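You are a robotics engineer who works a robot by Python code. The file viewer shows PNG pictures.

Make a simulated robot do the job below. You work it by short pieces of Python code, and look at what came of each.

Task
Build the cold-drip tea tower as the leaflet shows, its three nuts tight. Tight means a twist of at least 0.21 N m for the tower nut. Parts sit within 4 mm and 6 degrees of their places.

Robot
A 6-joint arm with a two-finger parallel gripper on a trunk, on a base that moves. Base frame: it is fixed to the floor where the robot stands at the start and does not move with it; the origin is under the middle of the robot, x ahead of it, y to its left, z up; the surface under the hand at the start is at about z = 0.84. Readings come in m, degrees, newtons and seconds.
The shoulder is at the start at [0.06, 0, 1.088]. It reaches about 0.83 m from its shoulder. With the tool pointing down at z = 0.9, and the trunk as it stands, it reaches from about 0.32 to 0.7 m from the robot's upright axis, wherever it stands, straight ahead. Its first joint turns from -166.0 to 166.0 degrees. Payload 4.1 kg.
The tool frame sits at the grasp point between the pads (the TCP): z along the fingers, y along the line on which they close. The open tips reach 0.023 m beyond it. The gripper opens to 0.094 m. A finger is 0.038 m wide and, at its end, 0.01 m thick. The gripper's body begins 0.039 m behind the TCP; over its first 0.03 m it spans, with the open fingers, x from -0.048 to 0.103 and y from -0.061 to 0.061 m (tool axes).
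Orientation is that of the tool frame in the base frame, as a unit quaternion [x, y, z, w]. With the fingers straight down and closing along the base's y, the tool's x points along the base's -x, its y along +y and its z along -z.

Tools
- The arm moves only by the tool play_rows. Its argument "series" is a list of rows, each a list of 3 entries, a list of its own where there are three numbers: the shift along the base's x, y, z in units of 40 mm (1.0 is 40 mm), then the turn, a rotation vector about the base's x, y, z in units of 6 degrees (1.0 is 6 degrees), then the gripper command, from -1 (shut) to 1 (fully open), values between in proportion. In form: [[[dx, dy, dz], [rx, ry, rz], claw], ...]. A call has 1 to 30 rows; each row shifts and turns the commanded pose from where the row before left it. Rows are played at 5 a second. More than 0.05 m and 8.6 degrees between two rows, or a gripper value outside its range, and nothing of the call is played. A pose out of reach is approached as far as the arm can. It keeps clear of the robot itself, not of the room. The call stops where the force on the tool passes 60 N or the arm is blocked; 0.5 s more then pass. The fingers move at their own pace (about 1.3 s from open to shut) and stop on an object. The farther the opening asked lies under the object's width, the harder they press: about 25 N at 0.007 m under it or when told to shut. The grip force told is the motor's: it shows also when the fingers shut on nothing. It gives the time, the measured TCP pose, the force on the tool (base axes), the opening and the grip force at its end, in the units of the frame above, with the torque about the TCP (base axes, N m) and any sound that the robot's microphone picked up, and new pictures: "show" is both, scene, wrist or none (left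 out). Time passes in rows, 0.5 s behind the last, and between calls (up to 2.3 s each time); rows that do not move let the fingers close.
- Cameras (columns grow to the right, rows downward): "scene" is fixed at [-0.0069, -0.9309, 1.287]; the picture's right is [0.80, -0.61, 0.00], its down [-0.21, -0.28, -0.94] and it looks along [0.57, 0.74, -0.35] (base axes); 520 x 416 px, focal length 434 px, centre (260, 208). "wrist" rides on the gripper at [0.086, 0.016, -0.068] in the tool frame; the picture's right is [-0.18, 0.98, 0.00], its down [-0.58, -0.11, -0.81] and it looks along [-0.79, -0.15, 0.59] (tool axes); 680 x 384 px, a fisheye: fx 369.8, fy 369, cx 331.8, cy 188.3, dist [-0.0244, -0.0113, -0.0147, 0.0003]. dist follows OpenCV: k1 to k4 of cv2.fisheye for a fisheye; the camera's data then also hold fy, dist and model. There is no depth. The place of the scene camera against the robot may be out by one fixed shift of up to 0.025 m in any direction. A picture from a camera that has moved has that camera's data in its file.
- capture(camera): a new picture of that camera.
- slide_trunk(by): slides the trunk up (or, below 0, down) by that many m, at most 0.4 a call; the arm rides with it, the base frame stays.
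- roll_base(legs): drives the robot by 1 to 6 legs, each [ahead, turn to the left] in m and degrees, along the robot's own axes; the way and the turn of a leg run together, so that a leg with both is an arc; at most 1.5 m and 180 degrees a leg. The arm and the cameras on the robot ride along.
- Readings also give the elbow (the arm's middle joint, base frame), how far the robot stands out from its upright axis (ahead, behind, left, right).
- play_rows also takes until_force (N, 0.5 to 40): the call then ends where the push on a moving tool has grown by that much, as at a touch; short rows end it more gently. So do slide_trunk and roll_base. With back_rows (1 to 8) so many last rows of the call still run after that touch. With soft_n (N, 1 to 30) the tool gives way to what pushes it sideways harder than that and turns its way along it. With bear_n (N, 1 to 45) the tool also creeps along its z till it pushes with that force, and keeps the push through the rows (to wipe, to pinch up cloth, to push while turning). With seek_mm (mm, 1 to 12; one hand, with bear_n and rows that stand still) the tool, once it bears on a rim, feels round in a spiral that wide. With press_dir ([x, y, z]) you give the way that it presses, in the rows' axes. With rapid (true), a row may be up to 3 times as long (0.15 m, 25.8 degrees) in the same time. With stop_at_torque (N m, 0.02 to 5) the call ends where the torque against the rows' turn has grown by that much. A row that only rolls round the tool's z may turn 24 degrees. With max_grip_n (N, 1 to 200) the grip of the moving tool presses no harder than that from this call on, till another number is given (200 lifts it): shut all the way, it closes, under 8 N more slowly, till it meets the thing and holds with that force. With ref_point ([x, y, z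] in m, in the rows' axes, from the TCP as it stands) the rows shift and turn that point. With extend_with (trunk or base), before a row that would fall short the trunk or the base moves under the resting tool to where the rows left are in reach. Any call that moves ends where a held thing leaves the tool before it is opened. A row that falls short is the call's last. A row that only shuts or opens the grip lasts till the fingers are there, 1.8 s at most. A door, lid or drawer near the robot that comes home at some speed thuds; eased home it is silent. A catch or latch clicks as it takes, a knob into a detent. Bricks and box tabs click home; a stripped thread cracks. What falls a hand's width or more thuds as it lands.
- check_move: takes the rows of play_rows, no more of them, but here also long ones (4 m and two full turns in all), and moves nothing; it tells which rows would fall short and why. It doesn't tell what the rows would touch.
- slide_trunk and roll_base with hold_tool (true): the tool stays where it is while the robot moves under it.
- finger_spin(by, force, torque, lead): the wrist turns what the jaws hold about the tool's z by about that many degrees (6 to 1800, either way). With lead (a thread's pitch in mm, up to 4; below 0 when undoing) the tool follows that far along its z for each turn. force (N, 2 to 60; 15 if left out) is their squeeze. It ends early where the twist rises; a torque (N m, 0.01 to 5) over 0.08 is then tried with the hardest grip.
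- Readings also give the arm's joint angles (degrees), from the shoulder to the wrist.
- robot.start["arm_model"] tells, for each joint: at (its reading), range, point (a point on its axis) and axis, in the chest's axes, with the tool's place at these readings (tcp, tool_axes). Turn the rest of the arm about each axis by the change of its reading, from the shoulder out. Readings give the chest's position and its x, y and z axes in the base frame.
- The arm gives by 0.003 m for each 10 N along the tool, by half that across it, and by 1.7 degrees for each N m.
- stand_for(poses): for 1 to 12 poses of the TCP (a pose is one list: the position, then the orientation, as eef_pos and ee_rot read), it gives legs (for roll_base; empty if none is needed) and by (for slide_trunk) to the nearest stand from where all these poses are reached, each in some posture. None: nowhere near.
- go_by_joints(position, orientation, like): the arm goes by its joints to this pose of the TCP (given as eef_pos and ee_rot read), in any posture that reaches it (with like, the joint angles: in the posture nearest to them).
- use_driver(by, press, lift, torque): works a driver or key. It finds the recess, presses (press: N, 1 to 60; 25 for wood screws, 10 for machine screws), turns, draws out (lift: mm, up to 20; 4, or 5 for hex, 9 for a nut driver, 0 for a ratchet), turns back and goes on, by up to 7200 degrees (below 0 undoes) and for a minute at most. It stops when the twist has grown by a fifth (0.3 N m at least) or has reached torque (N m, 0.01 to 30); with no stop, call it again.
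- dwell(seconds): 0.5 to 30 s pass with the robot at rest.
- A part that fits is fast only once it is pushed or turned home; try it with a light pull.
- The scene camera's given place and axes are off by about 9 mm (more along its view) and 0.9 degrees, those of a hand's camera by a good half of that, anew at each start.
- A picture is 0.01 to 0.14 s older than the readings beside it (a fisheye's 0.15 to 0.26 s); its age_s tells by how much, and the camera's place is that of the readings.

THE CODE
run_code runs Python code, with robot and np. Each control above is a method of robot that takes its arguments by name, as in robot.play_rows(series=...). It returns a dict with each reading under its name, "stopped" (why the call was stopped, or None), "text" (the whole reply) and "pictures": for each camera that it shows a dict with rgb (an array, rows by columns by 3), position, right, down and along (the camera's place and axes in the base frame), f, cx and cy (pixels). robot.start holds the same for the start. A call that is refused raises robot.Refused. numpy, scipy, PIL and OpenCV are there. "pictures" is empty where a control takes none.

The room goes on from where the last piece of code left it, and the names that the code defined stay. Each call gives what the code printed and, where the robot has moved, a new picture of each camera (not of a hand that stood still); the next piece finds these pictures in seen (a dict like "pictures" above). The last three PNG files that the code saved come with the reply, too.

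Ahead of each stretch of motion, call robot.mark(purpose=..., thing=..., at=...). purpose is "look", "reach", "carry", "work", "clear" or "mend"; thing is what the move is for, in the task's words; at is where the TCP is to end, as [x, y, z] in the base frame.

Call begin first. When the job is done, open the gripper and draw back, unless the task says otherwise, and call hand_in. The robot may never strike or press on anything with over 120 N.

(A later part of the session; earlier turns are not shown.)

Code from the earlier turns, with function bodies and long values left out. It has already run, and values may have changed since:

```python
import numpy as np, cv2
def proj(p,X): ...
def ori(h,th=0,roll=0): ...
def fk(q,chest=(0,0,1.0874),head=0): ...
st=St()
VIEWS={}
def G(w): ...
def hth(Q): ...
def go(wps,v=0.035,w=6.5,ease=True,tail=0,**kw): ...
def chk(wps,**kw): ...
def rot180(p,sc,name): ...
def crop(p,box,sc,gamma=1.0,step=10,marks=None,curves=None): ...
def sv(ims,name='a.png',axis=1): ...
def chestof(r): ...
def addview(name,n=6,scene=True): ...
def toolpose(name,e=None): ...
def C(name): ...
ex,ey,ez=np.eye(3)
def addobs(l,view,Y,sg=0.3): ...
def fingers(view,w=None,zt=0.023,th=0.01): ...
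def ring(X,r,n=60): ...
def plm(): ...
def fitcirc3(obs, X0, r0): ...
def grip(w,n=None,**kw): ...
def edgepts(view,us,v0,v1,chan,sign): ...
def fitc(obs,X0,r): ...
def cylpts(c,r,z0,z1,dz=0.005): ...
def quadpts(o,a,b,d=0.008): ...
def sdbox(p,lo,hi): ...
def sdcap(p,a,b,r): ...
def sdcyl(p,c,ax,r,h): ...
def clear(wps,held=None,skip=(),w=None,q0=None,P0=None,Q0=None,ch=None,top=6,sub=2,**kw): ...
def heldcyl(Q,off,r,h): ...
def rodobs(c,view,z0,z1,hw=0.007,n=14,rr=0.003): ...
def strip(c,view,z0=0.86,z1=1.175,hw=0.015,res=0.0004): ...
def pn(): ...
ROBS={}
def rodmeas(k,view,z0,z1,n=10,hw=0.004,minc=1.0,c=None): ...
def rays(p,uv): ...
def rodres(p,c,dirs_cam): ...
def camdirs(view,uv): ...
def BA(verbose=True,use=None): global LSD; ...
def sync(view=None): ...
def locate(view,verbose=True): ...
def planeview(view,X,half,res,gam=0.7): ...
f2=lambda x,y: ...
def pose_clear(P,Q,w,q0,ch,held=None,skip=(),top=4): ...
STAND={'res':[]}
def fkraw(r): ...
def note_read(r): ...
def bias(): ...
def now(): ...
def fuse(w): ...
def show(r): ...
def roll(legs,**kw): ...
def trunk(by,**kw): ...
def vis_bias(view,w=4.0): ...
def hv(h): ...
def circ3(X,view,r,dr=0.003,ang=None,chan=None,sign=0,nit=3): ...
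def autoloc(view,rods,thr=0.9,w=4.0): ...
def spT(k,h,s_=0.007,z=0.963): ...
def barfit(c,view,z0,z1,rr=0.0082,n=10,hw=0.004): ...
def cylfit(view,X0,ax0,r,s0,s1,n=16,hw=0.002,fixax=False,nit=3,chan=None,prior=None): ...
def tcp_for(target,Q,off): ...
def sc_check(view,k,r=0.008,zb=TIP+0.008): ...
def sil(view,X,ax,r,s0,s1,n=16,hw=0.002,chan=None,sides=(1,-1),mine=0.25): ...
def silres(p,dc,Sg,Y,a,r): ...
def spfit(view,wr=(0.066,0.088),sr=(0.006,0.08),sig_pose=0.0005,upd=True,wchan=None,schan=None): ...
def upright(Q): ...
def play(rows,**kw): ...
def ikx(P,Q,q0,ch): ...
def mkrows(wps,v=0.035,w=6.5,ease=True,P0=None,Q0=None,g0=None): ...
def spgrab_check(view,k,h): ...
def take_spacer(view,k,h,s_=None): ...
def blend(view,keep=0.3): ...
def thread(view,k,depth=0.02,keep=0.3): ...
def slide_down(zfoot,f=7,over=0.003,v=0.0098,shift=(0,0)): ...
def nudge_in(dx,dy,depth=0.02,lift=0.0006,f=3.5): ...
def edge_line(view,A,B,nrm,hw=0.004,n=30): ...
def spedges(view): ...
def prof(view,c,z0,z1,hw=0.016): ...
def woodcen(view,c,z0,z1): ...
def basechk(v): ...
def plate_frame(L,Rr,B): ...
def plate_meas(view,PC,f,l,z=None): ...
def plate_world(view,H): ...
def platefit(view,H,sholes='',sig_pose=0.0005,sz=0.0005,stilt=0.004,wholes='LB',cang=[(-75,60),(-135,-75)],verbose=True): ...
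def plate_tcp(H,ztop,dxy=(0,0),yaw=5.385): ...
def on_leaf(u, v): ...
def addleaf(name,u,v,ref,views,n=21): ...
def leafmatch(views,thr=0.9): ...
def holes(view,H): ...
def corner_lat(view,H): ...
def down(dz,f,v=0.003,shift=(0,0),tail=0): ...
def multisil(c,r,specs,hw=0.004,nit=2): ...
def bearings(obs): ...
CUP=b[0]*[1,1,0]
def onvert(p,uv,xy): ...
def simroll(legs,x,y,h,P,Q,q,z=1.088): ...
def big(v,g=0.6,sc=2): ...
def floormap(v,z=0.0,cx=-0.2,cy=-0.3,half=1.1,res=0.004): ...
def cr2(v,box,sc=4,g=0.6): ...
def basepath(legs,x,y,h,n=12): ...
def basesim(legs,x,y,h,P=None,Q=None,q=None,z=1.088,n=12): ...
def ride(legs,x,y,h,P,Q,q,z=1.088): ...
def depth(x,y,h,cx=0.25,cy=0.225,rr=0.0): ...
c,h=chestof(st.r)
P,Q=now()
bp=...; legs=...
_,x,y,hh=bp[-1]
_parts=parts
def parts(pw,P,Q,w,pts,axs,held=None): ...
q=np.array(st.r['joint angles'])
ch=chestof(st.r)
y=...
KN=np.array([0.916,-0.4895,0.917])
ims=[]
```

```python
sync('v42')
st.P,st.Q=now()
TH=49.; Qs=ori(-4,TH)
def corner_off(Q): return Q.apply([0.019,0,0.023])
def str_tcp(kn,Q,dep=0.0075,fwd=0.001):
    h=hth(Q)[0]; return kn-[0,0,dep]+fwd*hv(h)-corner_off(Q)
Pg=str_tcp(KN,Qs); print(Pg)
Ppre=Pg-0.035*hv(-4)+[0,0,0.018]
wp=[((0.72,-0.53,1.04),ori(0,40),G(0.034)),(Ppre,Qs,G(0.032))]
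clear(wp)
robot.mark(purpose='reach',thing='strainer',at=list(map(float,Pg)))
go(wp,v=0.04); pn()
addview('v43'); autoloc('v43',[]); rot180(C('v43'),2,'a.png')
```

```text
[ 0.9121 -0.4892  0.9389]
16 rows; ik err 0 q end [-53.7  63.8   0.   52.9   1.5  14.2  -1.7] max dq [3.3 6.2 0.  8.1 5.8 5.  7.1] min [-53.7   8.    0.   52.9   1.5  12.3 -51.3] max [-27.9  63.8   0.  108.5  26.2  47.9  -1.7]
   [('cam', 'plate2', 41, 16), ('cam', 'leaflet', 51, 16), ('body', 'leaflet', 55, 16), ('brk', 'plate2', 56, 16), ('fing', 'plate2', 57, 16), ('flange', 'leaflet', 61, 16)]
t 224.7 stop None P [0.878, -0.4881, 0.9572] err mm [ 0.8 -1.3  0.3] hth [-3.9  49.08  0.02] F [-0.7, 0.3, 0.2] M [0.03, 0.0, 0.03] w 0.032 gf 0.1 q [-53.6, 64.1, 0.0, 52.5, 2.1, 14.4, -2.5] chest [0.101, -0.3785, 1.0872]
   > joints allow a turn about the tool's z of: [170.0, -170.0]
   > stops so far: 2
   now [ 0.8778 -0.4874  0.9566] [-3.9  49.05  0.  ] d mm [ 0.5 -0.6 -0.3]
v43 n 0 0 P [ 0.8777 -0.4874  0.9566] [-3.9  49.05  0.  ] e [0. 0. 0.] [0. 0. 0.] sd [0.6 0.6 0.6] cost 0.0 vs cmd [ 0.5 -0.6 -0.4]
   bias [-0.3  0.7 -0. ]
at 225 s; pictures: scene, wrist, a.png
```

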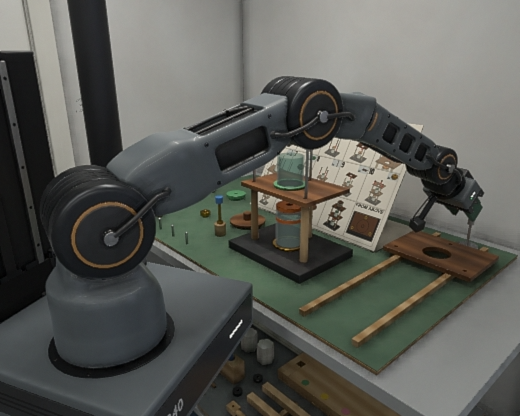

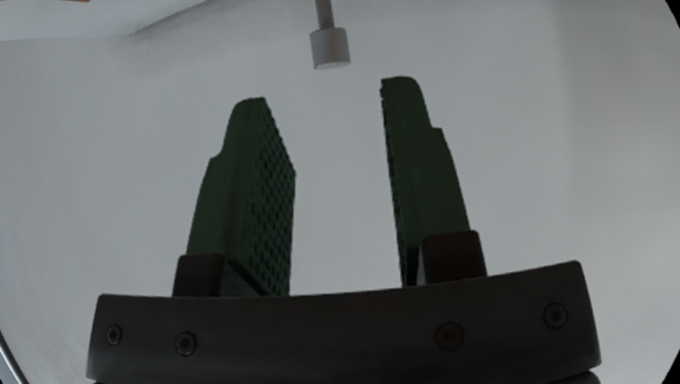

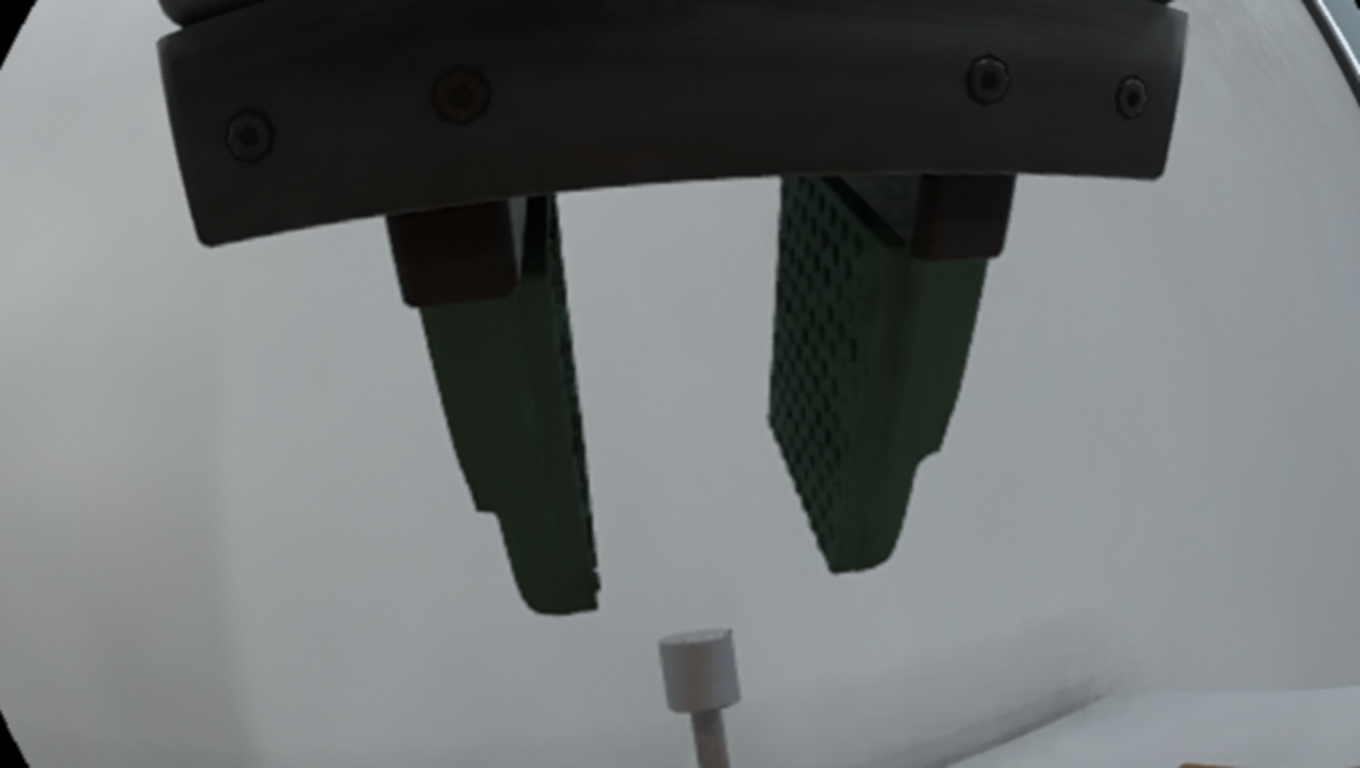

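```python
v='v43'; p=C(v); P,Q=toolpose(v)
def fingermarks(P,Q,w): 
    return [P+Q.apply([x,s*(w/2+t),z]) for s in (1,-1) for x,t,z in ((0.019,0,0.023),(-0.019,0,0.023),(0.019,0.01,0.023),(0.019,0.01,0.006),(0.019,0.0155,0.006))]
sv([crop(p,(200,0,460,190),5,0.6,20,marks=fingermarks(P,Q,0.032),curves=[ring(KN,0.0065,24),ring(KN-[0,0,.013],0.0065,24)])],'a.png')
p=C('S:v43'); sv([crop(p,(440,180,500,260),11,0.7,10,marks=fingermarks(P,Q,0.032),curves=[ring(KN,0.0065,24),ring(KN-[0,0,.013],0.0065,24)])],'b.png')
```

```text
at 225 s; pictures: a.png, b.png
```

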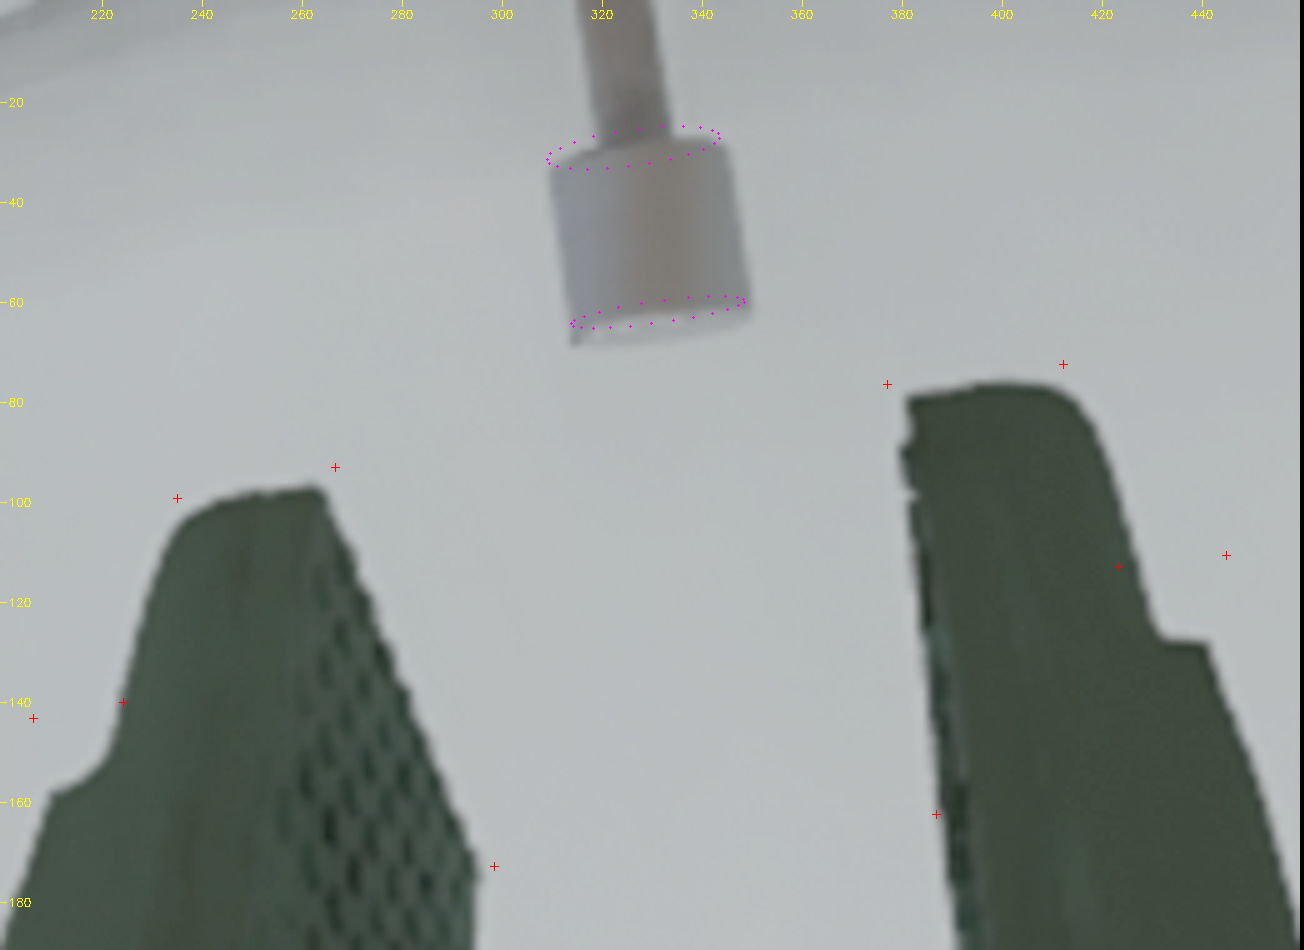

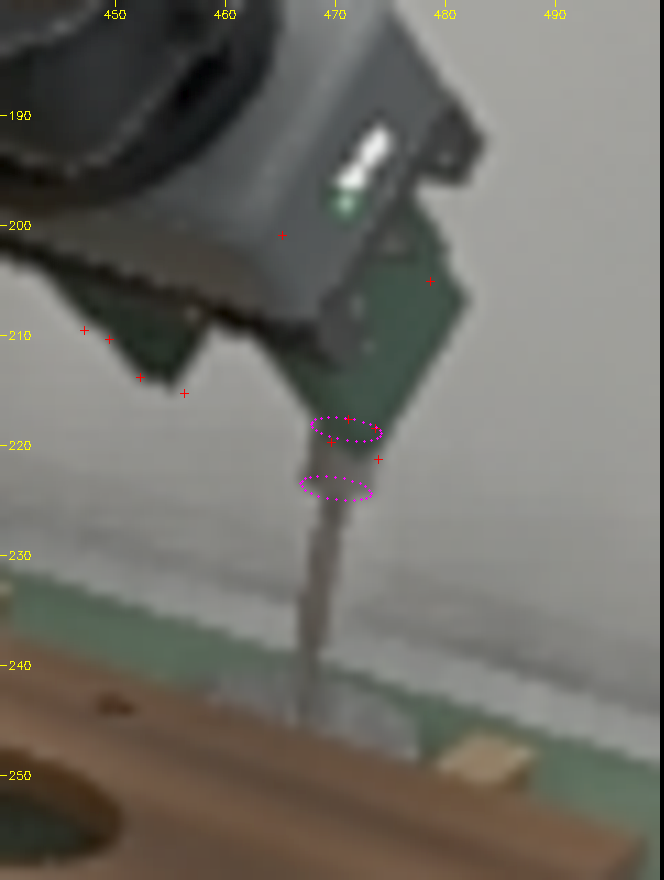

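```python
KN=np.array([0.9165,-0.4892,0.918]); Pg=str_tcp(KN,Qs,0.009,0.001); print(Pg)
wp=[(Pg+[-0.0003,0.0003,0],Qs,G(0.028))]
clear(wp); chk(wp,v=0.015)
go(wp,v=0.015); pn()
addview('v44'); v='v44'; p=C(v); P,Q=toolpose(v); print(P,hth(Q))
sv([crop(p,(200,0,460,190),5,0.6,20,marks=fingermarks(P,Q,0.028),curves=[ring(KN,0.007,24),ring(KN-[0,0,.013],0.007,24)])],'a.png')
p=C('S:v44'); sv([crop(p,(440,180,500,260),11,0.7,10,marks=fingermarks(P,Q,0.028),curves=[ring(KN,0.007,24),ring(KN-[0,0,.013],0.007,24)])],'b.png')
```

```text
[ 0.9126 -0.4889  0.9384]
6 rows; ik err 0 q end [-53.8  79.8   0.   25.2   0.7  26.   -0.9] max dq [0.1 4.6 0.  8.  0.3 3.3 0.3] min [-53.8  63.8   0.   25.2   0.7  14.2  -1.8] max [-53.7  79.8   0.   52.9   1.5  26.   -0.9]
   [('cam', 'plate2', 22, 6), ('brk', 'plate2', 37, 6), ('cam', 'leaflet', 51, 1), ('elbow', 'rodR', 52, 6), ('fing', 'plate2', 53, 2), ('wrist', 'leaflet', 54, 6)]
7 rows
every row is in reach
t 226.6 stop None P [0.912, -0.4886, 0.9389] err mm [-0.3  0.   0.5] hth [-3.9  48.67  0.  ] F [0.1, 0.5, 0.8] M [-0.01, -0.04, 0.01] w 0.0281 gf 0.1 q [-53.7, 81.1, 0.0, 22.7, 0.9, 27.5, -1.2] chest [0.101, -0.3785, 1.0872]
   > joints allow a turn about the tool's z of: [170.0, -170.0]
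   > stops so far: 2
   now [ 0.9125 -0.4889  0.9381] [-3.91 48.69 -0.01] d mm [ 0.2 -0.3 -0.3]
[ 0.9125 -0.4889  0.9382] [-3.91 48.69 -0.01]
at 227 s; pictures: scene, wrist, a.png, b.png
```

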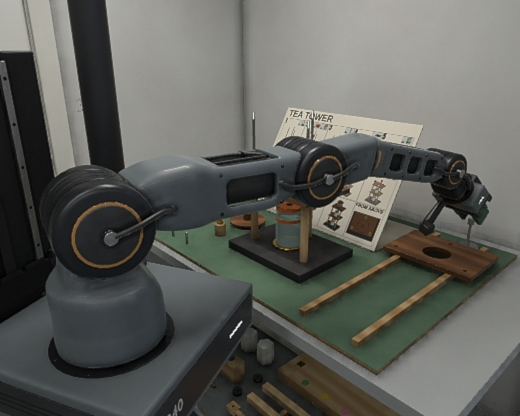

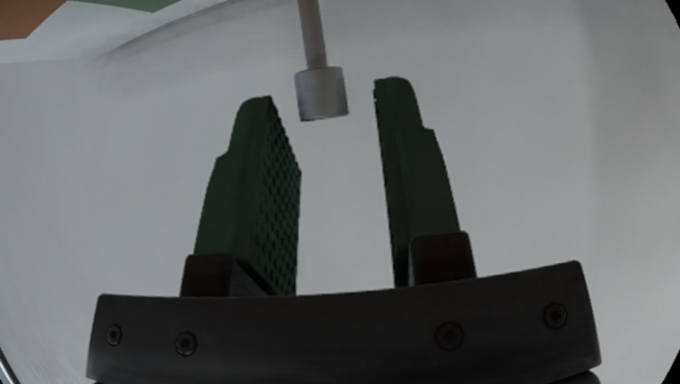

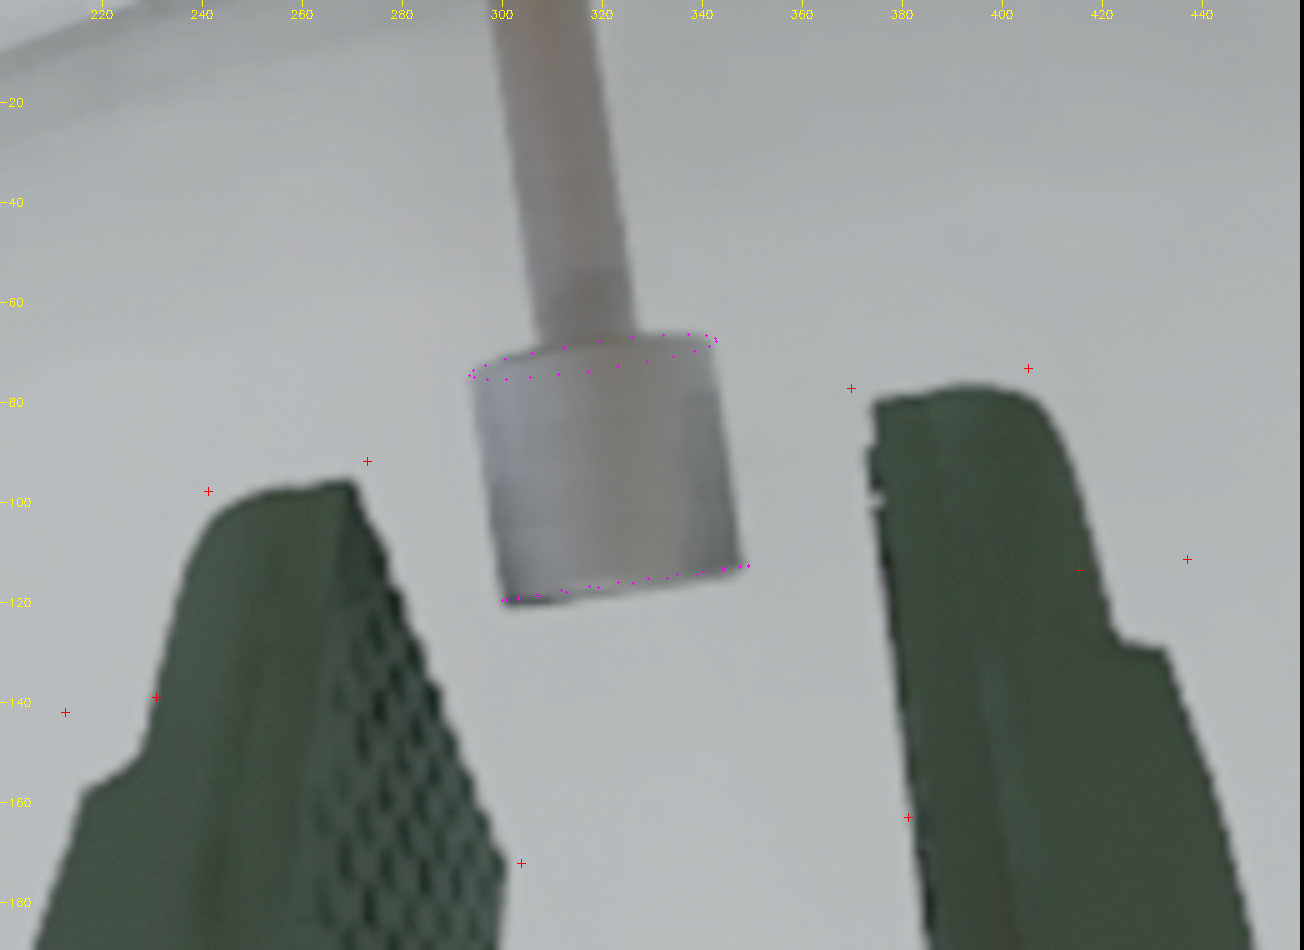

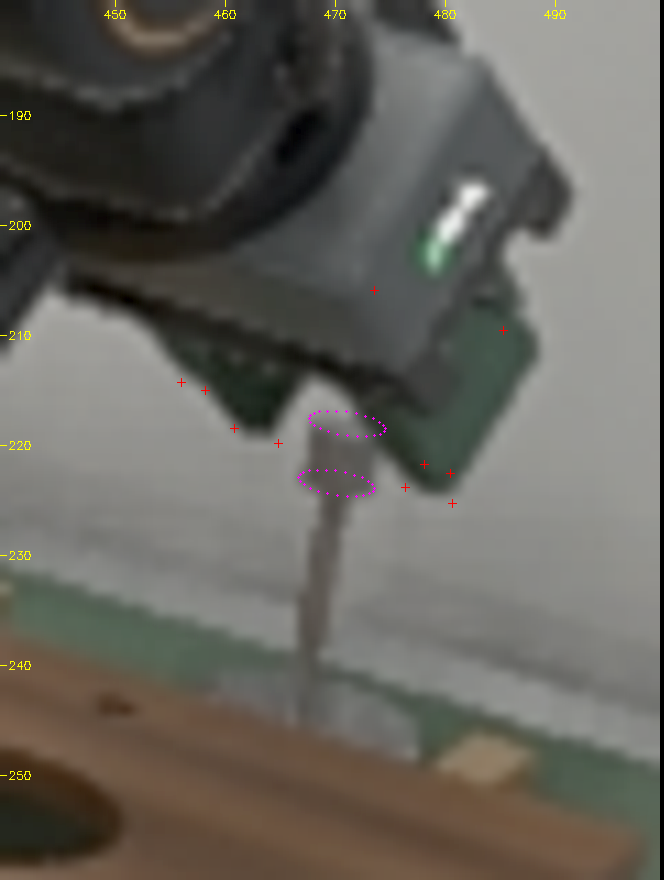

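```python
grip(0.0,15)
addview('g_str'); v='g_str'; p=C(v); P,Q=toolpose(v)
sv([crop(p,(200,0,460,190),5,0.6,20,curves=[ring(KN,0.007,24),ring(KN-[0,0,.013],0.007,24)])],'a.png')
X,ax,e,n=cylfit(v,KN,ez,0.003,-0.032,-0.016); print(X,ax,e,n)
X,ax,e,n=cylfit('v44',KN,ez,0.003,-0.032,-0.016); print(X,ax,e,n)
offS=KN-P; print(offS)
Qc=ori(6,48.7); offC=(Qc*Q.inv()).apply(offS); print(offC)
Pc=np.r_[CUP[:2],1.071+0.012+0.070]-offC; print(Pc)
wp=[(st.P+[-0.004,0,0.035],None),((0.80,-0.49,1.10),ori(-2,48.7)),((0.63,-0.43,1.255),ori(3,48.7)),((0.575,-0.33,1.275),Qc),((Pc[0],Pc[1],1.24),Qc),(Pc,Qc)]
held=heldcyl(Q,offS-[0,0,0.066],0.023,0.004)
clear(wp,held=held,w=0.014,top=8)
```

```text
t 228.1 stop None P [0.9122, -0.4886, 0.9387] err mm [-0.1  0.   0.3] hth [-3.9  48.67  0.  ] F [1.1, 0.0, 1.3] M [0.04, 0.0, 0.01] w 0.0128 gf 14.8 q [-53.7, 81.2, 0.0, 22.5, 0.8, 27.6, -1.1] chest [0.1011, -0.3786, 1.0872]
   > mean force: [0.06, -0.01, 0.4]
   > joints allow a turn about the tool's z of: [170.0, -170.0]
   > stops so far: 2
[ 0.92   -0.4899  0.918 ] [0.004  0.0038 1.    ] 0.026 32
[ 0.9205 -0.4902  0.918 ] [ 0.0184 -0.0041  0.9998] 0.03 32
[ 0.0038 -0.0002 -0.0202]
[ 0.0038  0.0005 -0.0202]
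[ 0.5667 -0.271   1.1732]
24 rows; ik err 0 q end [-83.8  -4.    0.  119.3 -40.6  22.8  51.6] max dq [ 6.   8.5  0.  11.3  8.6  3.5 11.5] min [-83.8  -9.7   0.   25.4 -40.6  18.1 -15.2] max [-52.   79.7   0.  119.3  12.2  34.8  51.6]
   [('held', 'cup', 12, 24), ('held', 'plate2', 20, 2), ('cam', 'plate2', 22, 0), ('held', 'rodR', 31, 17), ('held', 'rodB', 36, 24), ('brk', 'plate2', 37, 0), ('fing', 'rodB', 37, 24), ('body', 'rodR', 39, 24)]
at 228 s; pictures: scene, wrist, a.png
```

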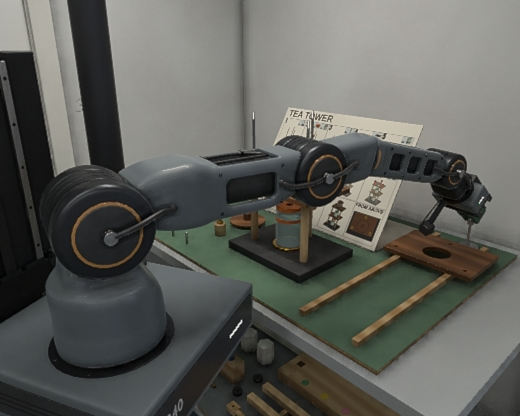

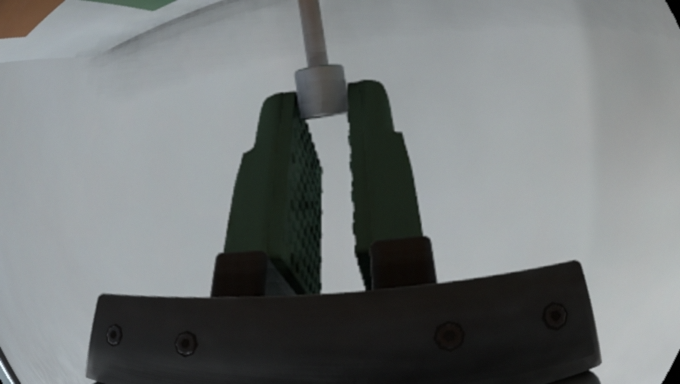

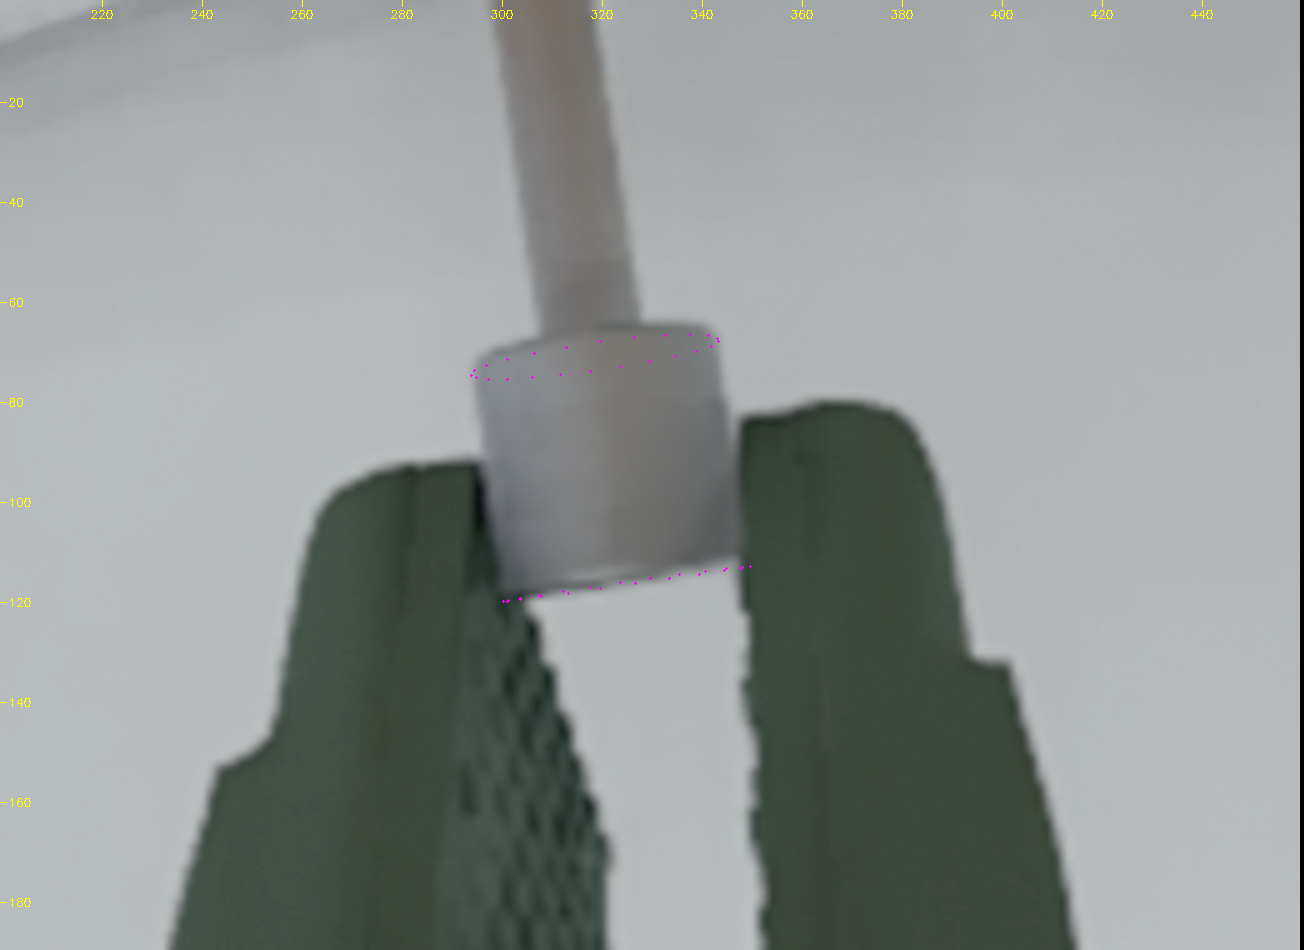

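```python
KN=np.array([0.920,-0.4899,0.9176]); offS=KN-P; HS=Q.inv().apply(offS)
Qc=ori(8,48.7); offC=Qc.apply(HS); Pc=np.r_[CUP[:2],1.071+0.012+0.070]-offC; print(Pc)
wp=[(st.P+[-0.004,0,0.035],None),((0.80,-0.49,1.10),ori(-2,48.7)),((0.63,-0.43,1.255),ori(4,48.7)),((0.573,-0.33,1.275),Qc),((Pc[0],Pc[1],1.24),Qc),(Pc,Qc)]
clear(wp,held=heldcyl(Q,offS-[0,0,0.066],0.023,0.004),w=0.014,top=5,v=0.03)
robot.mark(purpose='carry',thing='strainer',at=[float(Pc[0]),float(Pc[1]),1.089])
go(wp,v=0.03); pn()
addview('v45'); autoloc('v45',[('L',1.09,1.135),('R',1.09,1.135),('B',1.09,1.135)]); rot180(C('v45'),2,'a.png')
```

```text
[ 0.5632 -0.2712  1.1736]
27 rows; ik err 0 q end [-83.3  -4.8   0.  120.1 -37.3  21.4  46.8] max dq [ 5.8  7.3  0.   9.7  8.1  3.6 10.8] min [-83.3 -10.2   0.   25.4 -37.3  18.1 -16.4] max [-51.9  79.7   0.  120.1  13.   34.2  46.8]
   [('held', 'cup', 12, 27), ('cam', 'plate2', 22, 0), ('held', 'plate2', 23, 2), ('held', 'rodR', 33, 20), ('held', 'rodB', 36, 22)]
t 233.7 stop None P [0.5627, -0.2701, 1.173] err mm [-0.5  1.1 -0.6] hth [ 7.92 48.64 -0.31] F [0.7, -0.3, -0.8] M [-0.01, 0.03, 0.03] w 0.0128 gf 14.2 q [-83.5, -4.8, 0.0, 120.1, -38.0, 21.6, 47.5] chest [0.1011, -0.3785, 1.0872]
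   > joints allow a turn about the tool's z of: [120.0, -220.0]
   > stops so far: 2
   now [ 0.5626 -0.2699  1.1734] [ 7.92 48.68 -0.26] d mm [-0.6  1.3 -0.1]
R v45 6 off [0.6 0.6 0.6 0.6 0.6 0.6] w 5.8
B v45 4 off [0.8 1.  1.1 1.3] w 4.9
v45 n 12 2 P [ 0.5626 -0.2708  1.1747] [ 8.04 48.75 -0.22] e [-0.1 -1.   1.6] [ 0.04 -0.06  0.12] sd [0.2 0.2 0.4] cost 10.2 vs cmd [-0.6  0.4  1.1]
   bias [-0.4  0.6  0.3]
at 234 s; pictures: scene, wrist, a.png
```

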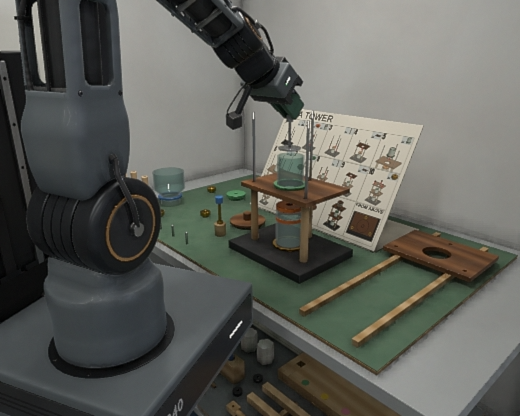

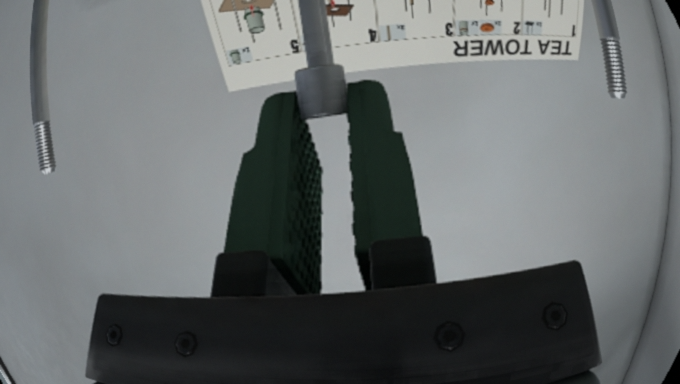

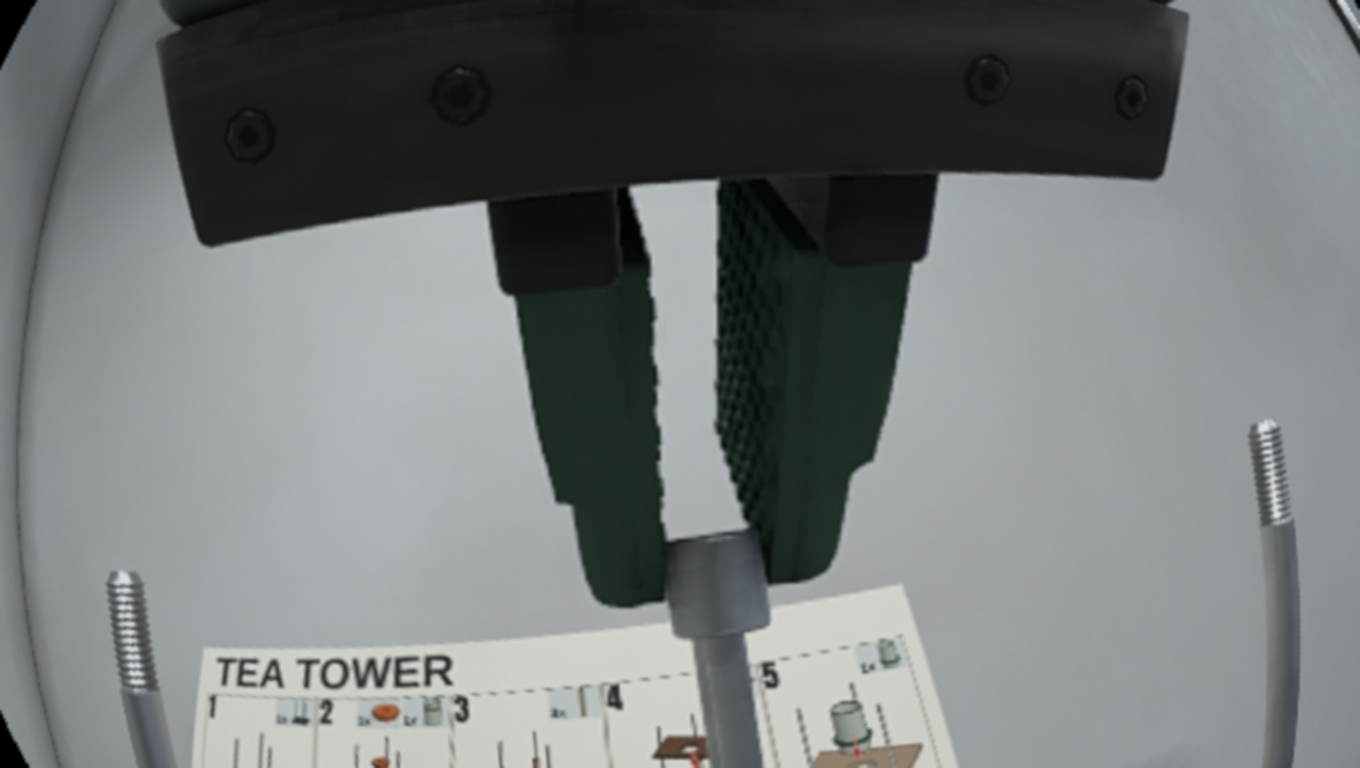

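```python
ROBS.pop(('B','v45'),None); STAND['res'].pop(); rodmeas('L','v45',1.125,1.138,6); P,Q=locate('v45'); vis_bias('v45')
K=P+Q.apply(HS); print(K,CUP)
cv=[ring(K,0.007,16),ring(K-[0,0,0.068],0.022,40),ring(np.r_[CUP[:2],1.071],0.028,40)]
p=C('S:v45'); sv([crop(p,(265,100,320,200),10,0.8,10),crop(p,(265,100,320,200),10,0.8,10,curves=cv)],'a.png')
a=VIEWS['g_str']['rgb'][0:130,270:380].astype(float); b=VIEWS['v45']['rgb'][0:130,270:380].astype(float)
sv([crop(C('g_str'),(270,0,380,130),6,0.6,20),crop(C('v45'),(270,0,380,130),6,0.6,20,curves=[ring(K,0.007,24),ring(K-[0,0,0.014],0.007,24),ring(K-[0,0,0.03],0.003,12)])],'b.png')
```

```text
v45 n 12 1 P [ 0.5621 -0.2701  1.1748] [ 7.92 48.75 -0.24] e [-0.6 -0.3  1.6] [ 0.02 -0.06 -0.01] sd [0.3 0.3 0.4] cost 5.5 vs cmd [-1.1  1.1  1.2]
   bias [-0.5  0.7  0.3]
[ 0.5694 -0.2695  1.1542] [ 0.5705 -0.2705  0.    ]
at 234 s; pictures: a.png, b.png
```

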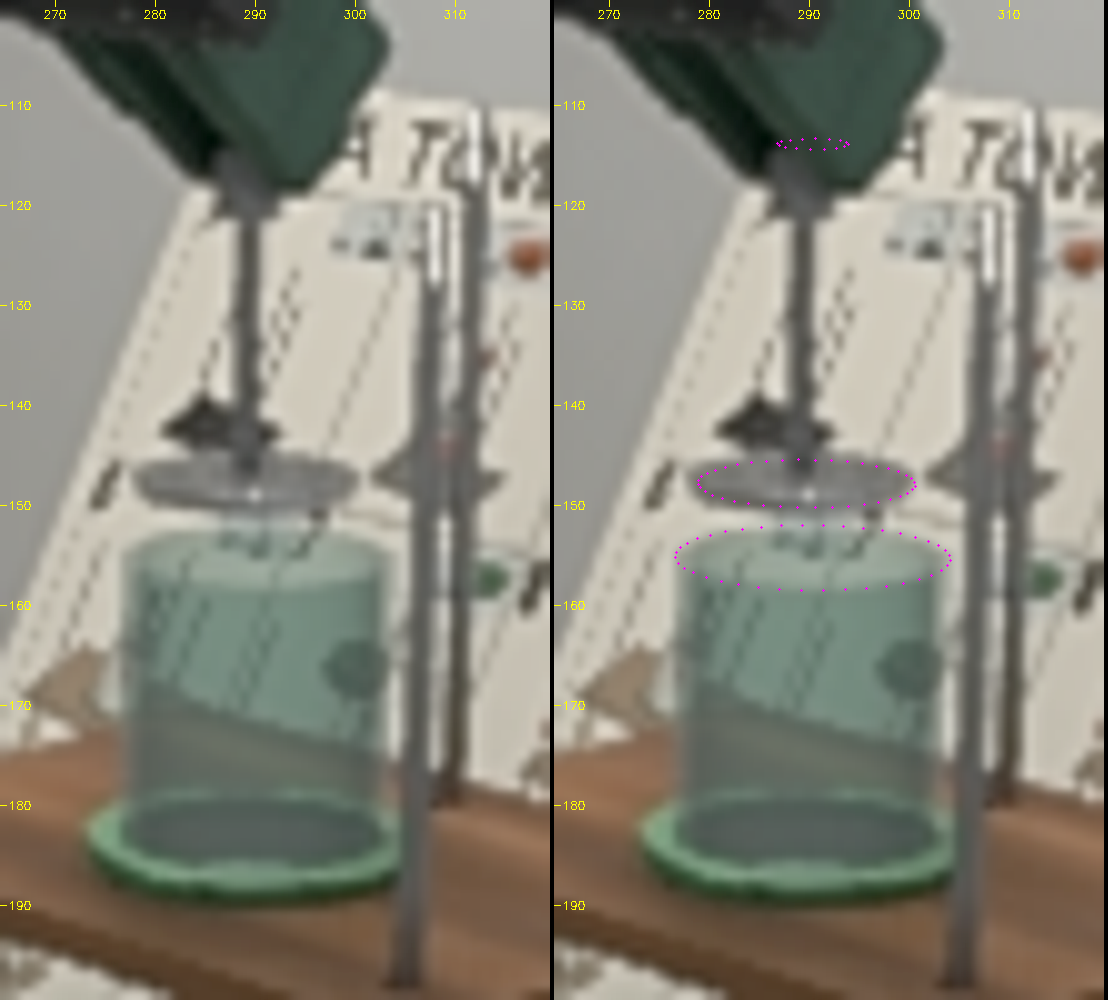

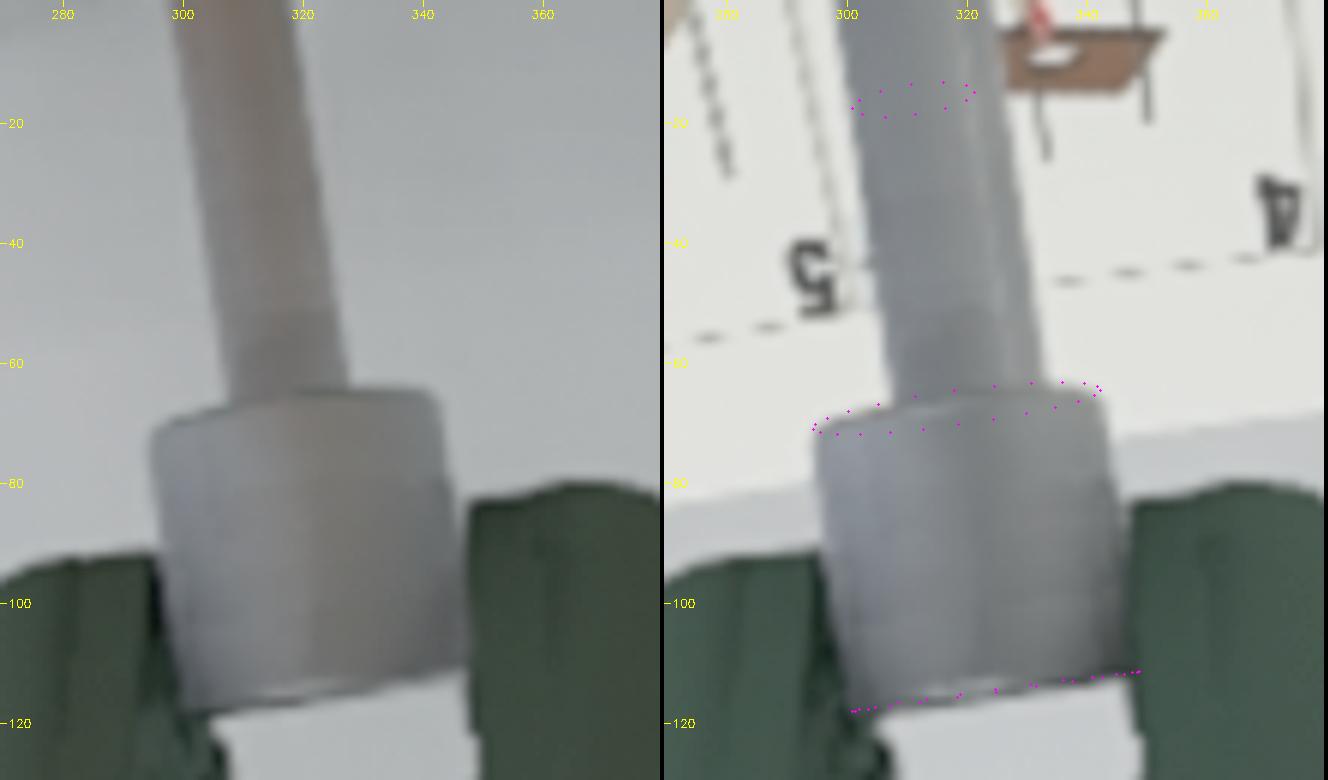

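```python
r=down(0.024,2.5,v=0.004,shift=(0.0015,-0.0007))
addview('v46'); autoloc('v46',[('R',1.09,1.135),('L',1.10,1.135)],w=2)
P,Q=toolpose('v46'); K=P+Q.apply(HS); print(K)
cv=[ring(K,0.007,16),ring(K-[0,0,0.068],0.0228,40),ring(np.r_[CUP[:2],1.071],0.028,40)]
p=C('S:v46'); sv([crop(p,(265,100,320,200),10,0.8,10),crop(p,(265,100,320,200),10,0.8,10,curves=cv)],'a.png')
```

```text
t 235.3 stop stopped in row 6: the force on the tool changed by as much as was asked; the commanded pose now lies on the row's line, as far along as the tool got P [0.5652, -0.2704, 1.1595] err mm [0.5 1.5 9.9] hth [ 7.92 48.64 -0.31] F [1.2, -0.4, 0.9] M [-0.01, 0.01, 0.03] w 0.0128 gf 14.1 q [-83.2, -3.6, 0.0, 121.3, -41.8, 19.6, 51.4] chest [0.101, -0.3786, 1.0871]
   > joints allow a turn about the tool's z of: [120.0, -220.0]
   > stops so far: 2
   > stopped in row 6: the force on the tool changed by as much as was asked; the commanded pose now lies on the row's line, as far along as the tool got
   now [ 0.5648 -0.2708  1.1599] [ 7.91 48.7  -0.27] d mm [0.1 1.1 0. ]
R v46 9 off [0.1 0.1 0.1 0.1 0.1 0.1 0.1 0.1 0.1] w 6.0
L v46 4 off [0.4 0.3 0.3 0.3] w 6.0
v46 n 13 2 P [ 0.5647 -0.2708  1.1596] [ 7.99 48.66 -0.28] e [ 0.2 -0.3 -0.3] [-0.02  0.03  0.09] sd [0.1 0.1 0.3] cost 3.4 vs cmd [ 0.1  1.1 -0.4]
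   bias [-0.5  0.8  0.2]
[ 0.5721 -0.2703  1.139 ]
at 235 s; pictures: scene, wrist, a.png
```

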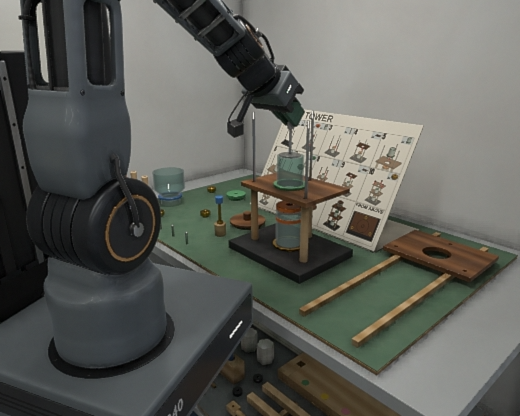

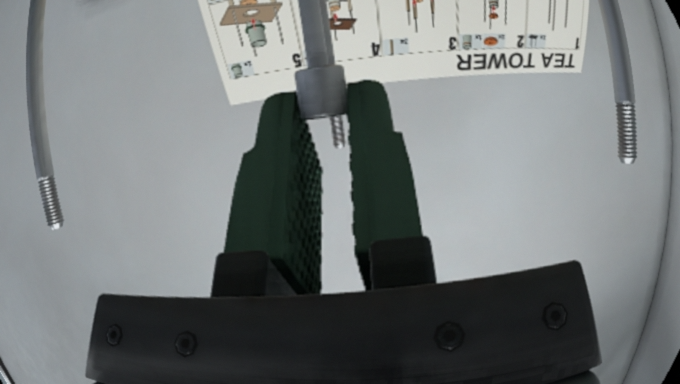

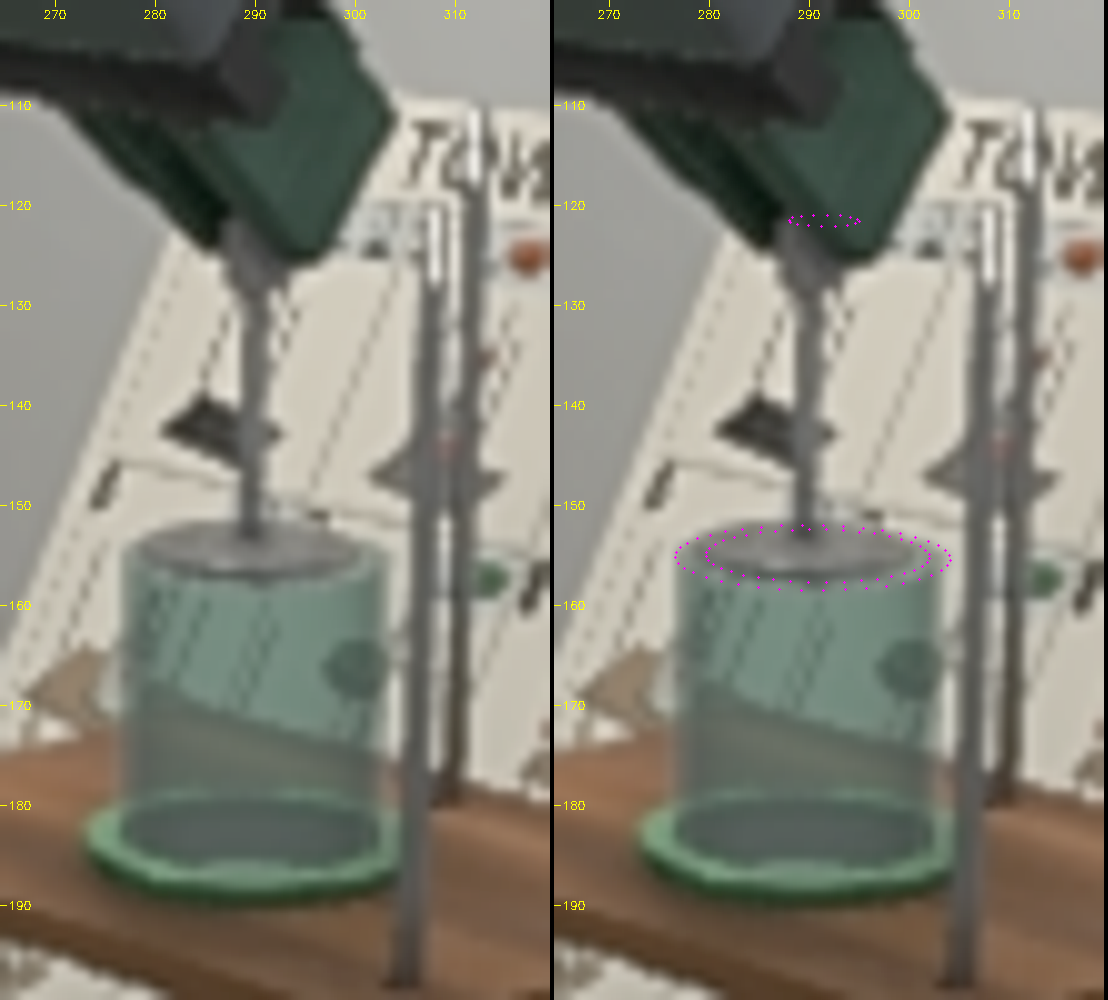

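```python
z0=st.P[2]
rows=[[[0.0008/0.04,0,0.002/0.04],[0,0,0],st.g],[[0.0016/0.04,-0.0001/0.04,0],[0,0,0],st.g]]
play(rows)
r=down(0.012,2.5,v=0.003)
addview('v47'); autoloc('v47',[('R',1.09,1.135),('L',1.10,1.135)],w=2)
P,Q=toolpose('v47'); K=P+Q.apply(HS); print(K)
p=C('S:v47'); sv([crop(p,(265,100,320,200),10,0.8,10),crop(C('v47'),(270,0,380,166),6,0.6,20)],'a.png')
```

```text
t 236.0 stop None P [0.567, -0.2732, 1.1628] err mm [-0.1 -1.2  0.9] hth [ 8.07 48.64 -0.25] F [0.7, 0.5, 0.5] M [-0.01, 0.01, 0.0] w 0.0128 gf 14.5 q [-82.9, -3.6, 0.0, 120.8, -40.2, 19.9, 49.6] chest [0.1011, -0.3785, 1.0872]
   > joints allow a turn about the tool's z of: [120.0, -220.0]
   > stops so far: 2
t 237.1 stop stopped in row 3: the force on the tool changed by as much as was asked; the commanded pose now lies on the row's line, as far along as the tool got P [0.5663, -0.271, 1.1594] err mm [-0.8  1.   9.5] hth [ 7.96 48.75 -0.21] F [0.8, 2.0, 0.8] M [-0.03, 0.02, 0.02] w 0.0128 gf 15.0 q [-82.9, -3.2, 0.0, 121.0, -41.4, 19.4, 50.9] chest [0.101, -0.3785, 1.0872]
   > joints allow a turn about the tool's z of: [120.0, -220.0]
   > stops so far: 2
   > stopped in row 3: the force on the tool changed by as much as was asked; the commanded pose now lies on the row's line, as far along as the tool got
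   now [ 0.5668 -0.2714  1.1593] [ 7.91 48.71 -0.2 ] d mm [-0.2  0.6  0. ]
R v47 9 off [0.1 0.1 0.1 0.1 0.1 0.1 0.1 0.1 0.1] w 6.0
L v47 4 off [0.4 0.3 0.3 0.3] w 6.0
v47 n 13 2 P [ 0.5669 -0.2716  1.1592] [ 7.97 48.69 -0.23] e [ 0.2 -0.3 -0.1] [-0.03  0.02  0.06] sd [0.1 0.1 0.3] cost 2.5 vs cmd [-0.1  0.4 -0.2]
   bias [-0.5  0.8  0.2]
[ 0.5742 -0.271   1.1386]
at 237 s; pictures: scene, wrist, a.png
```

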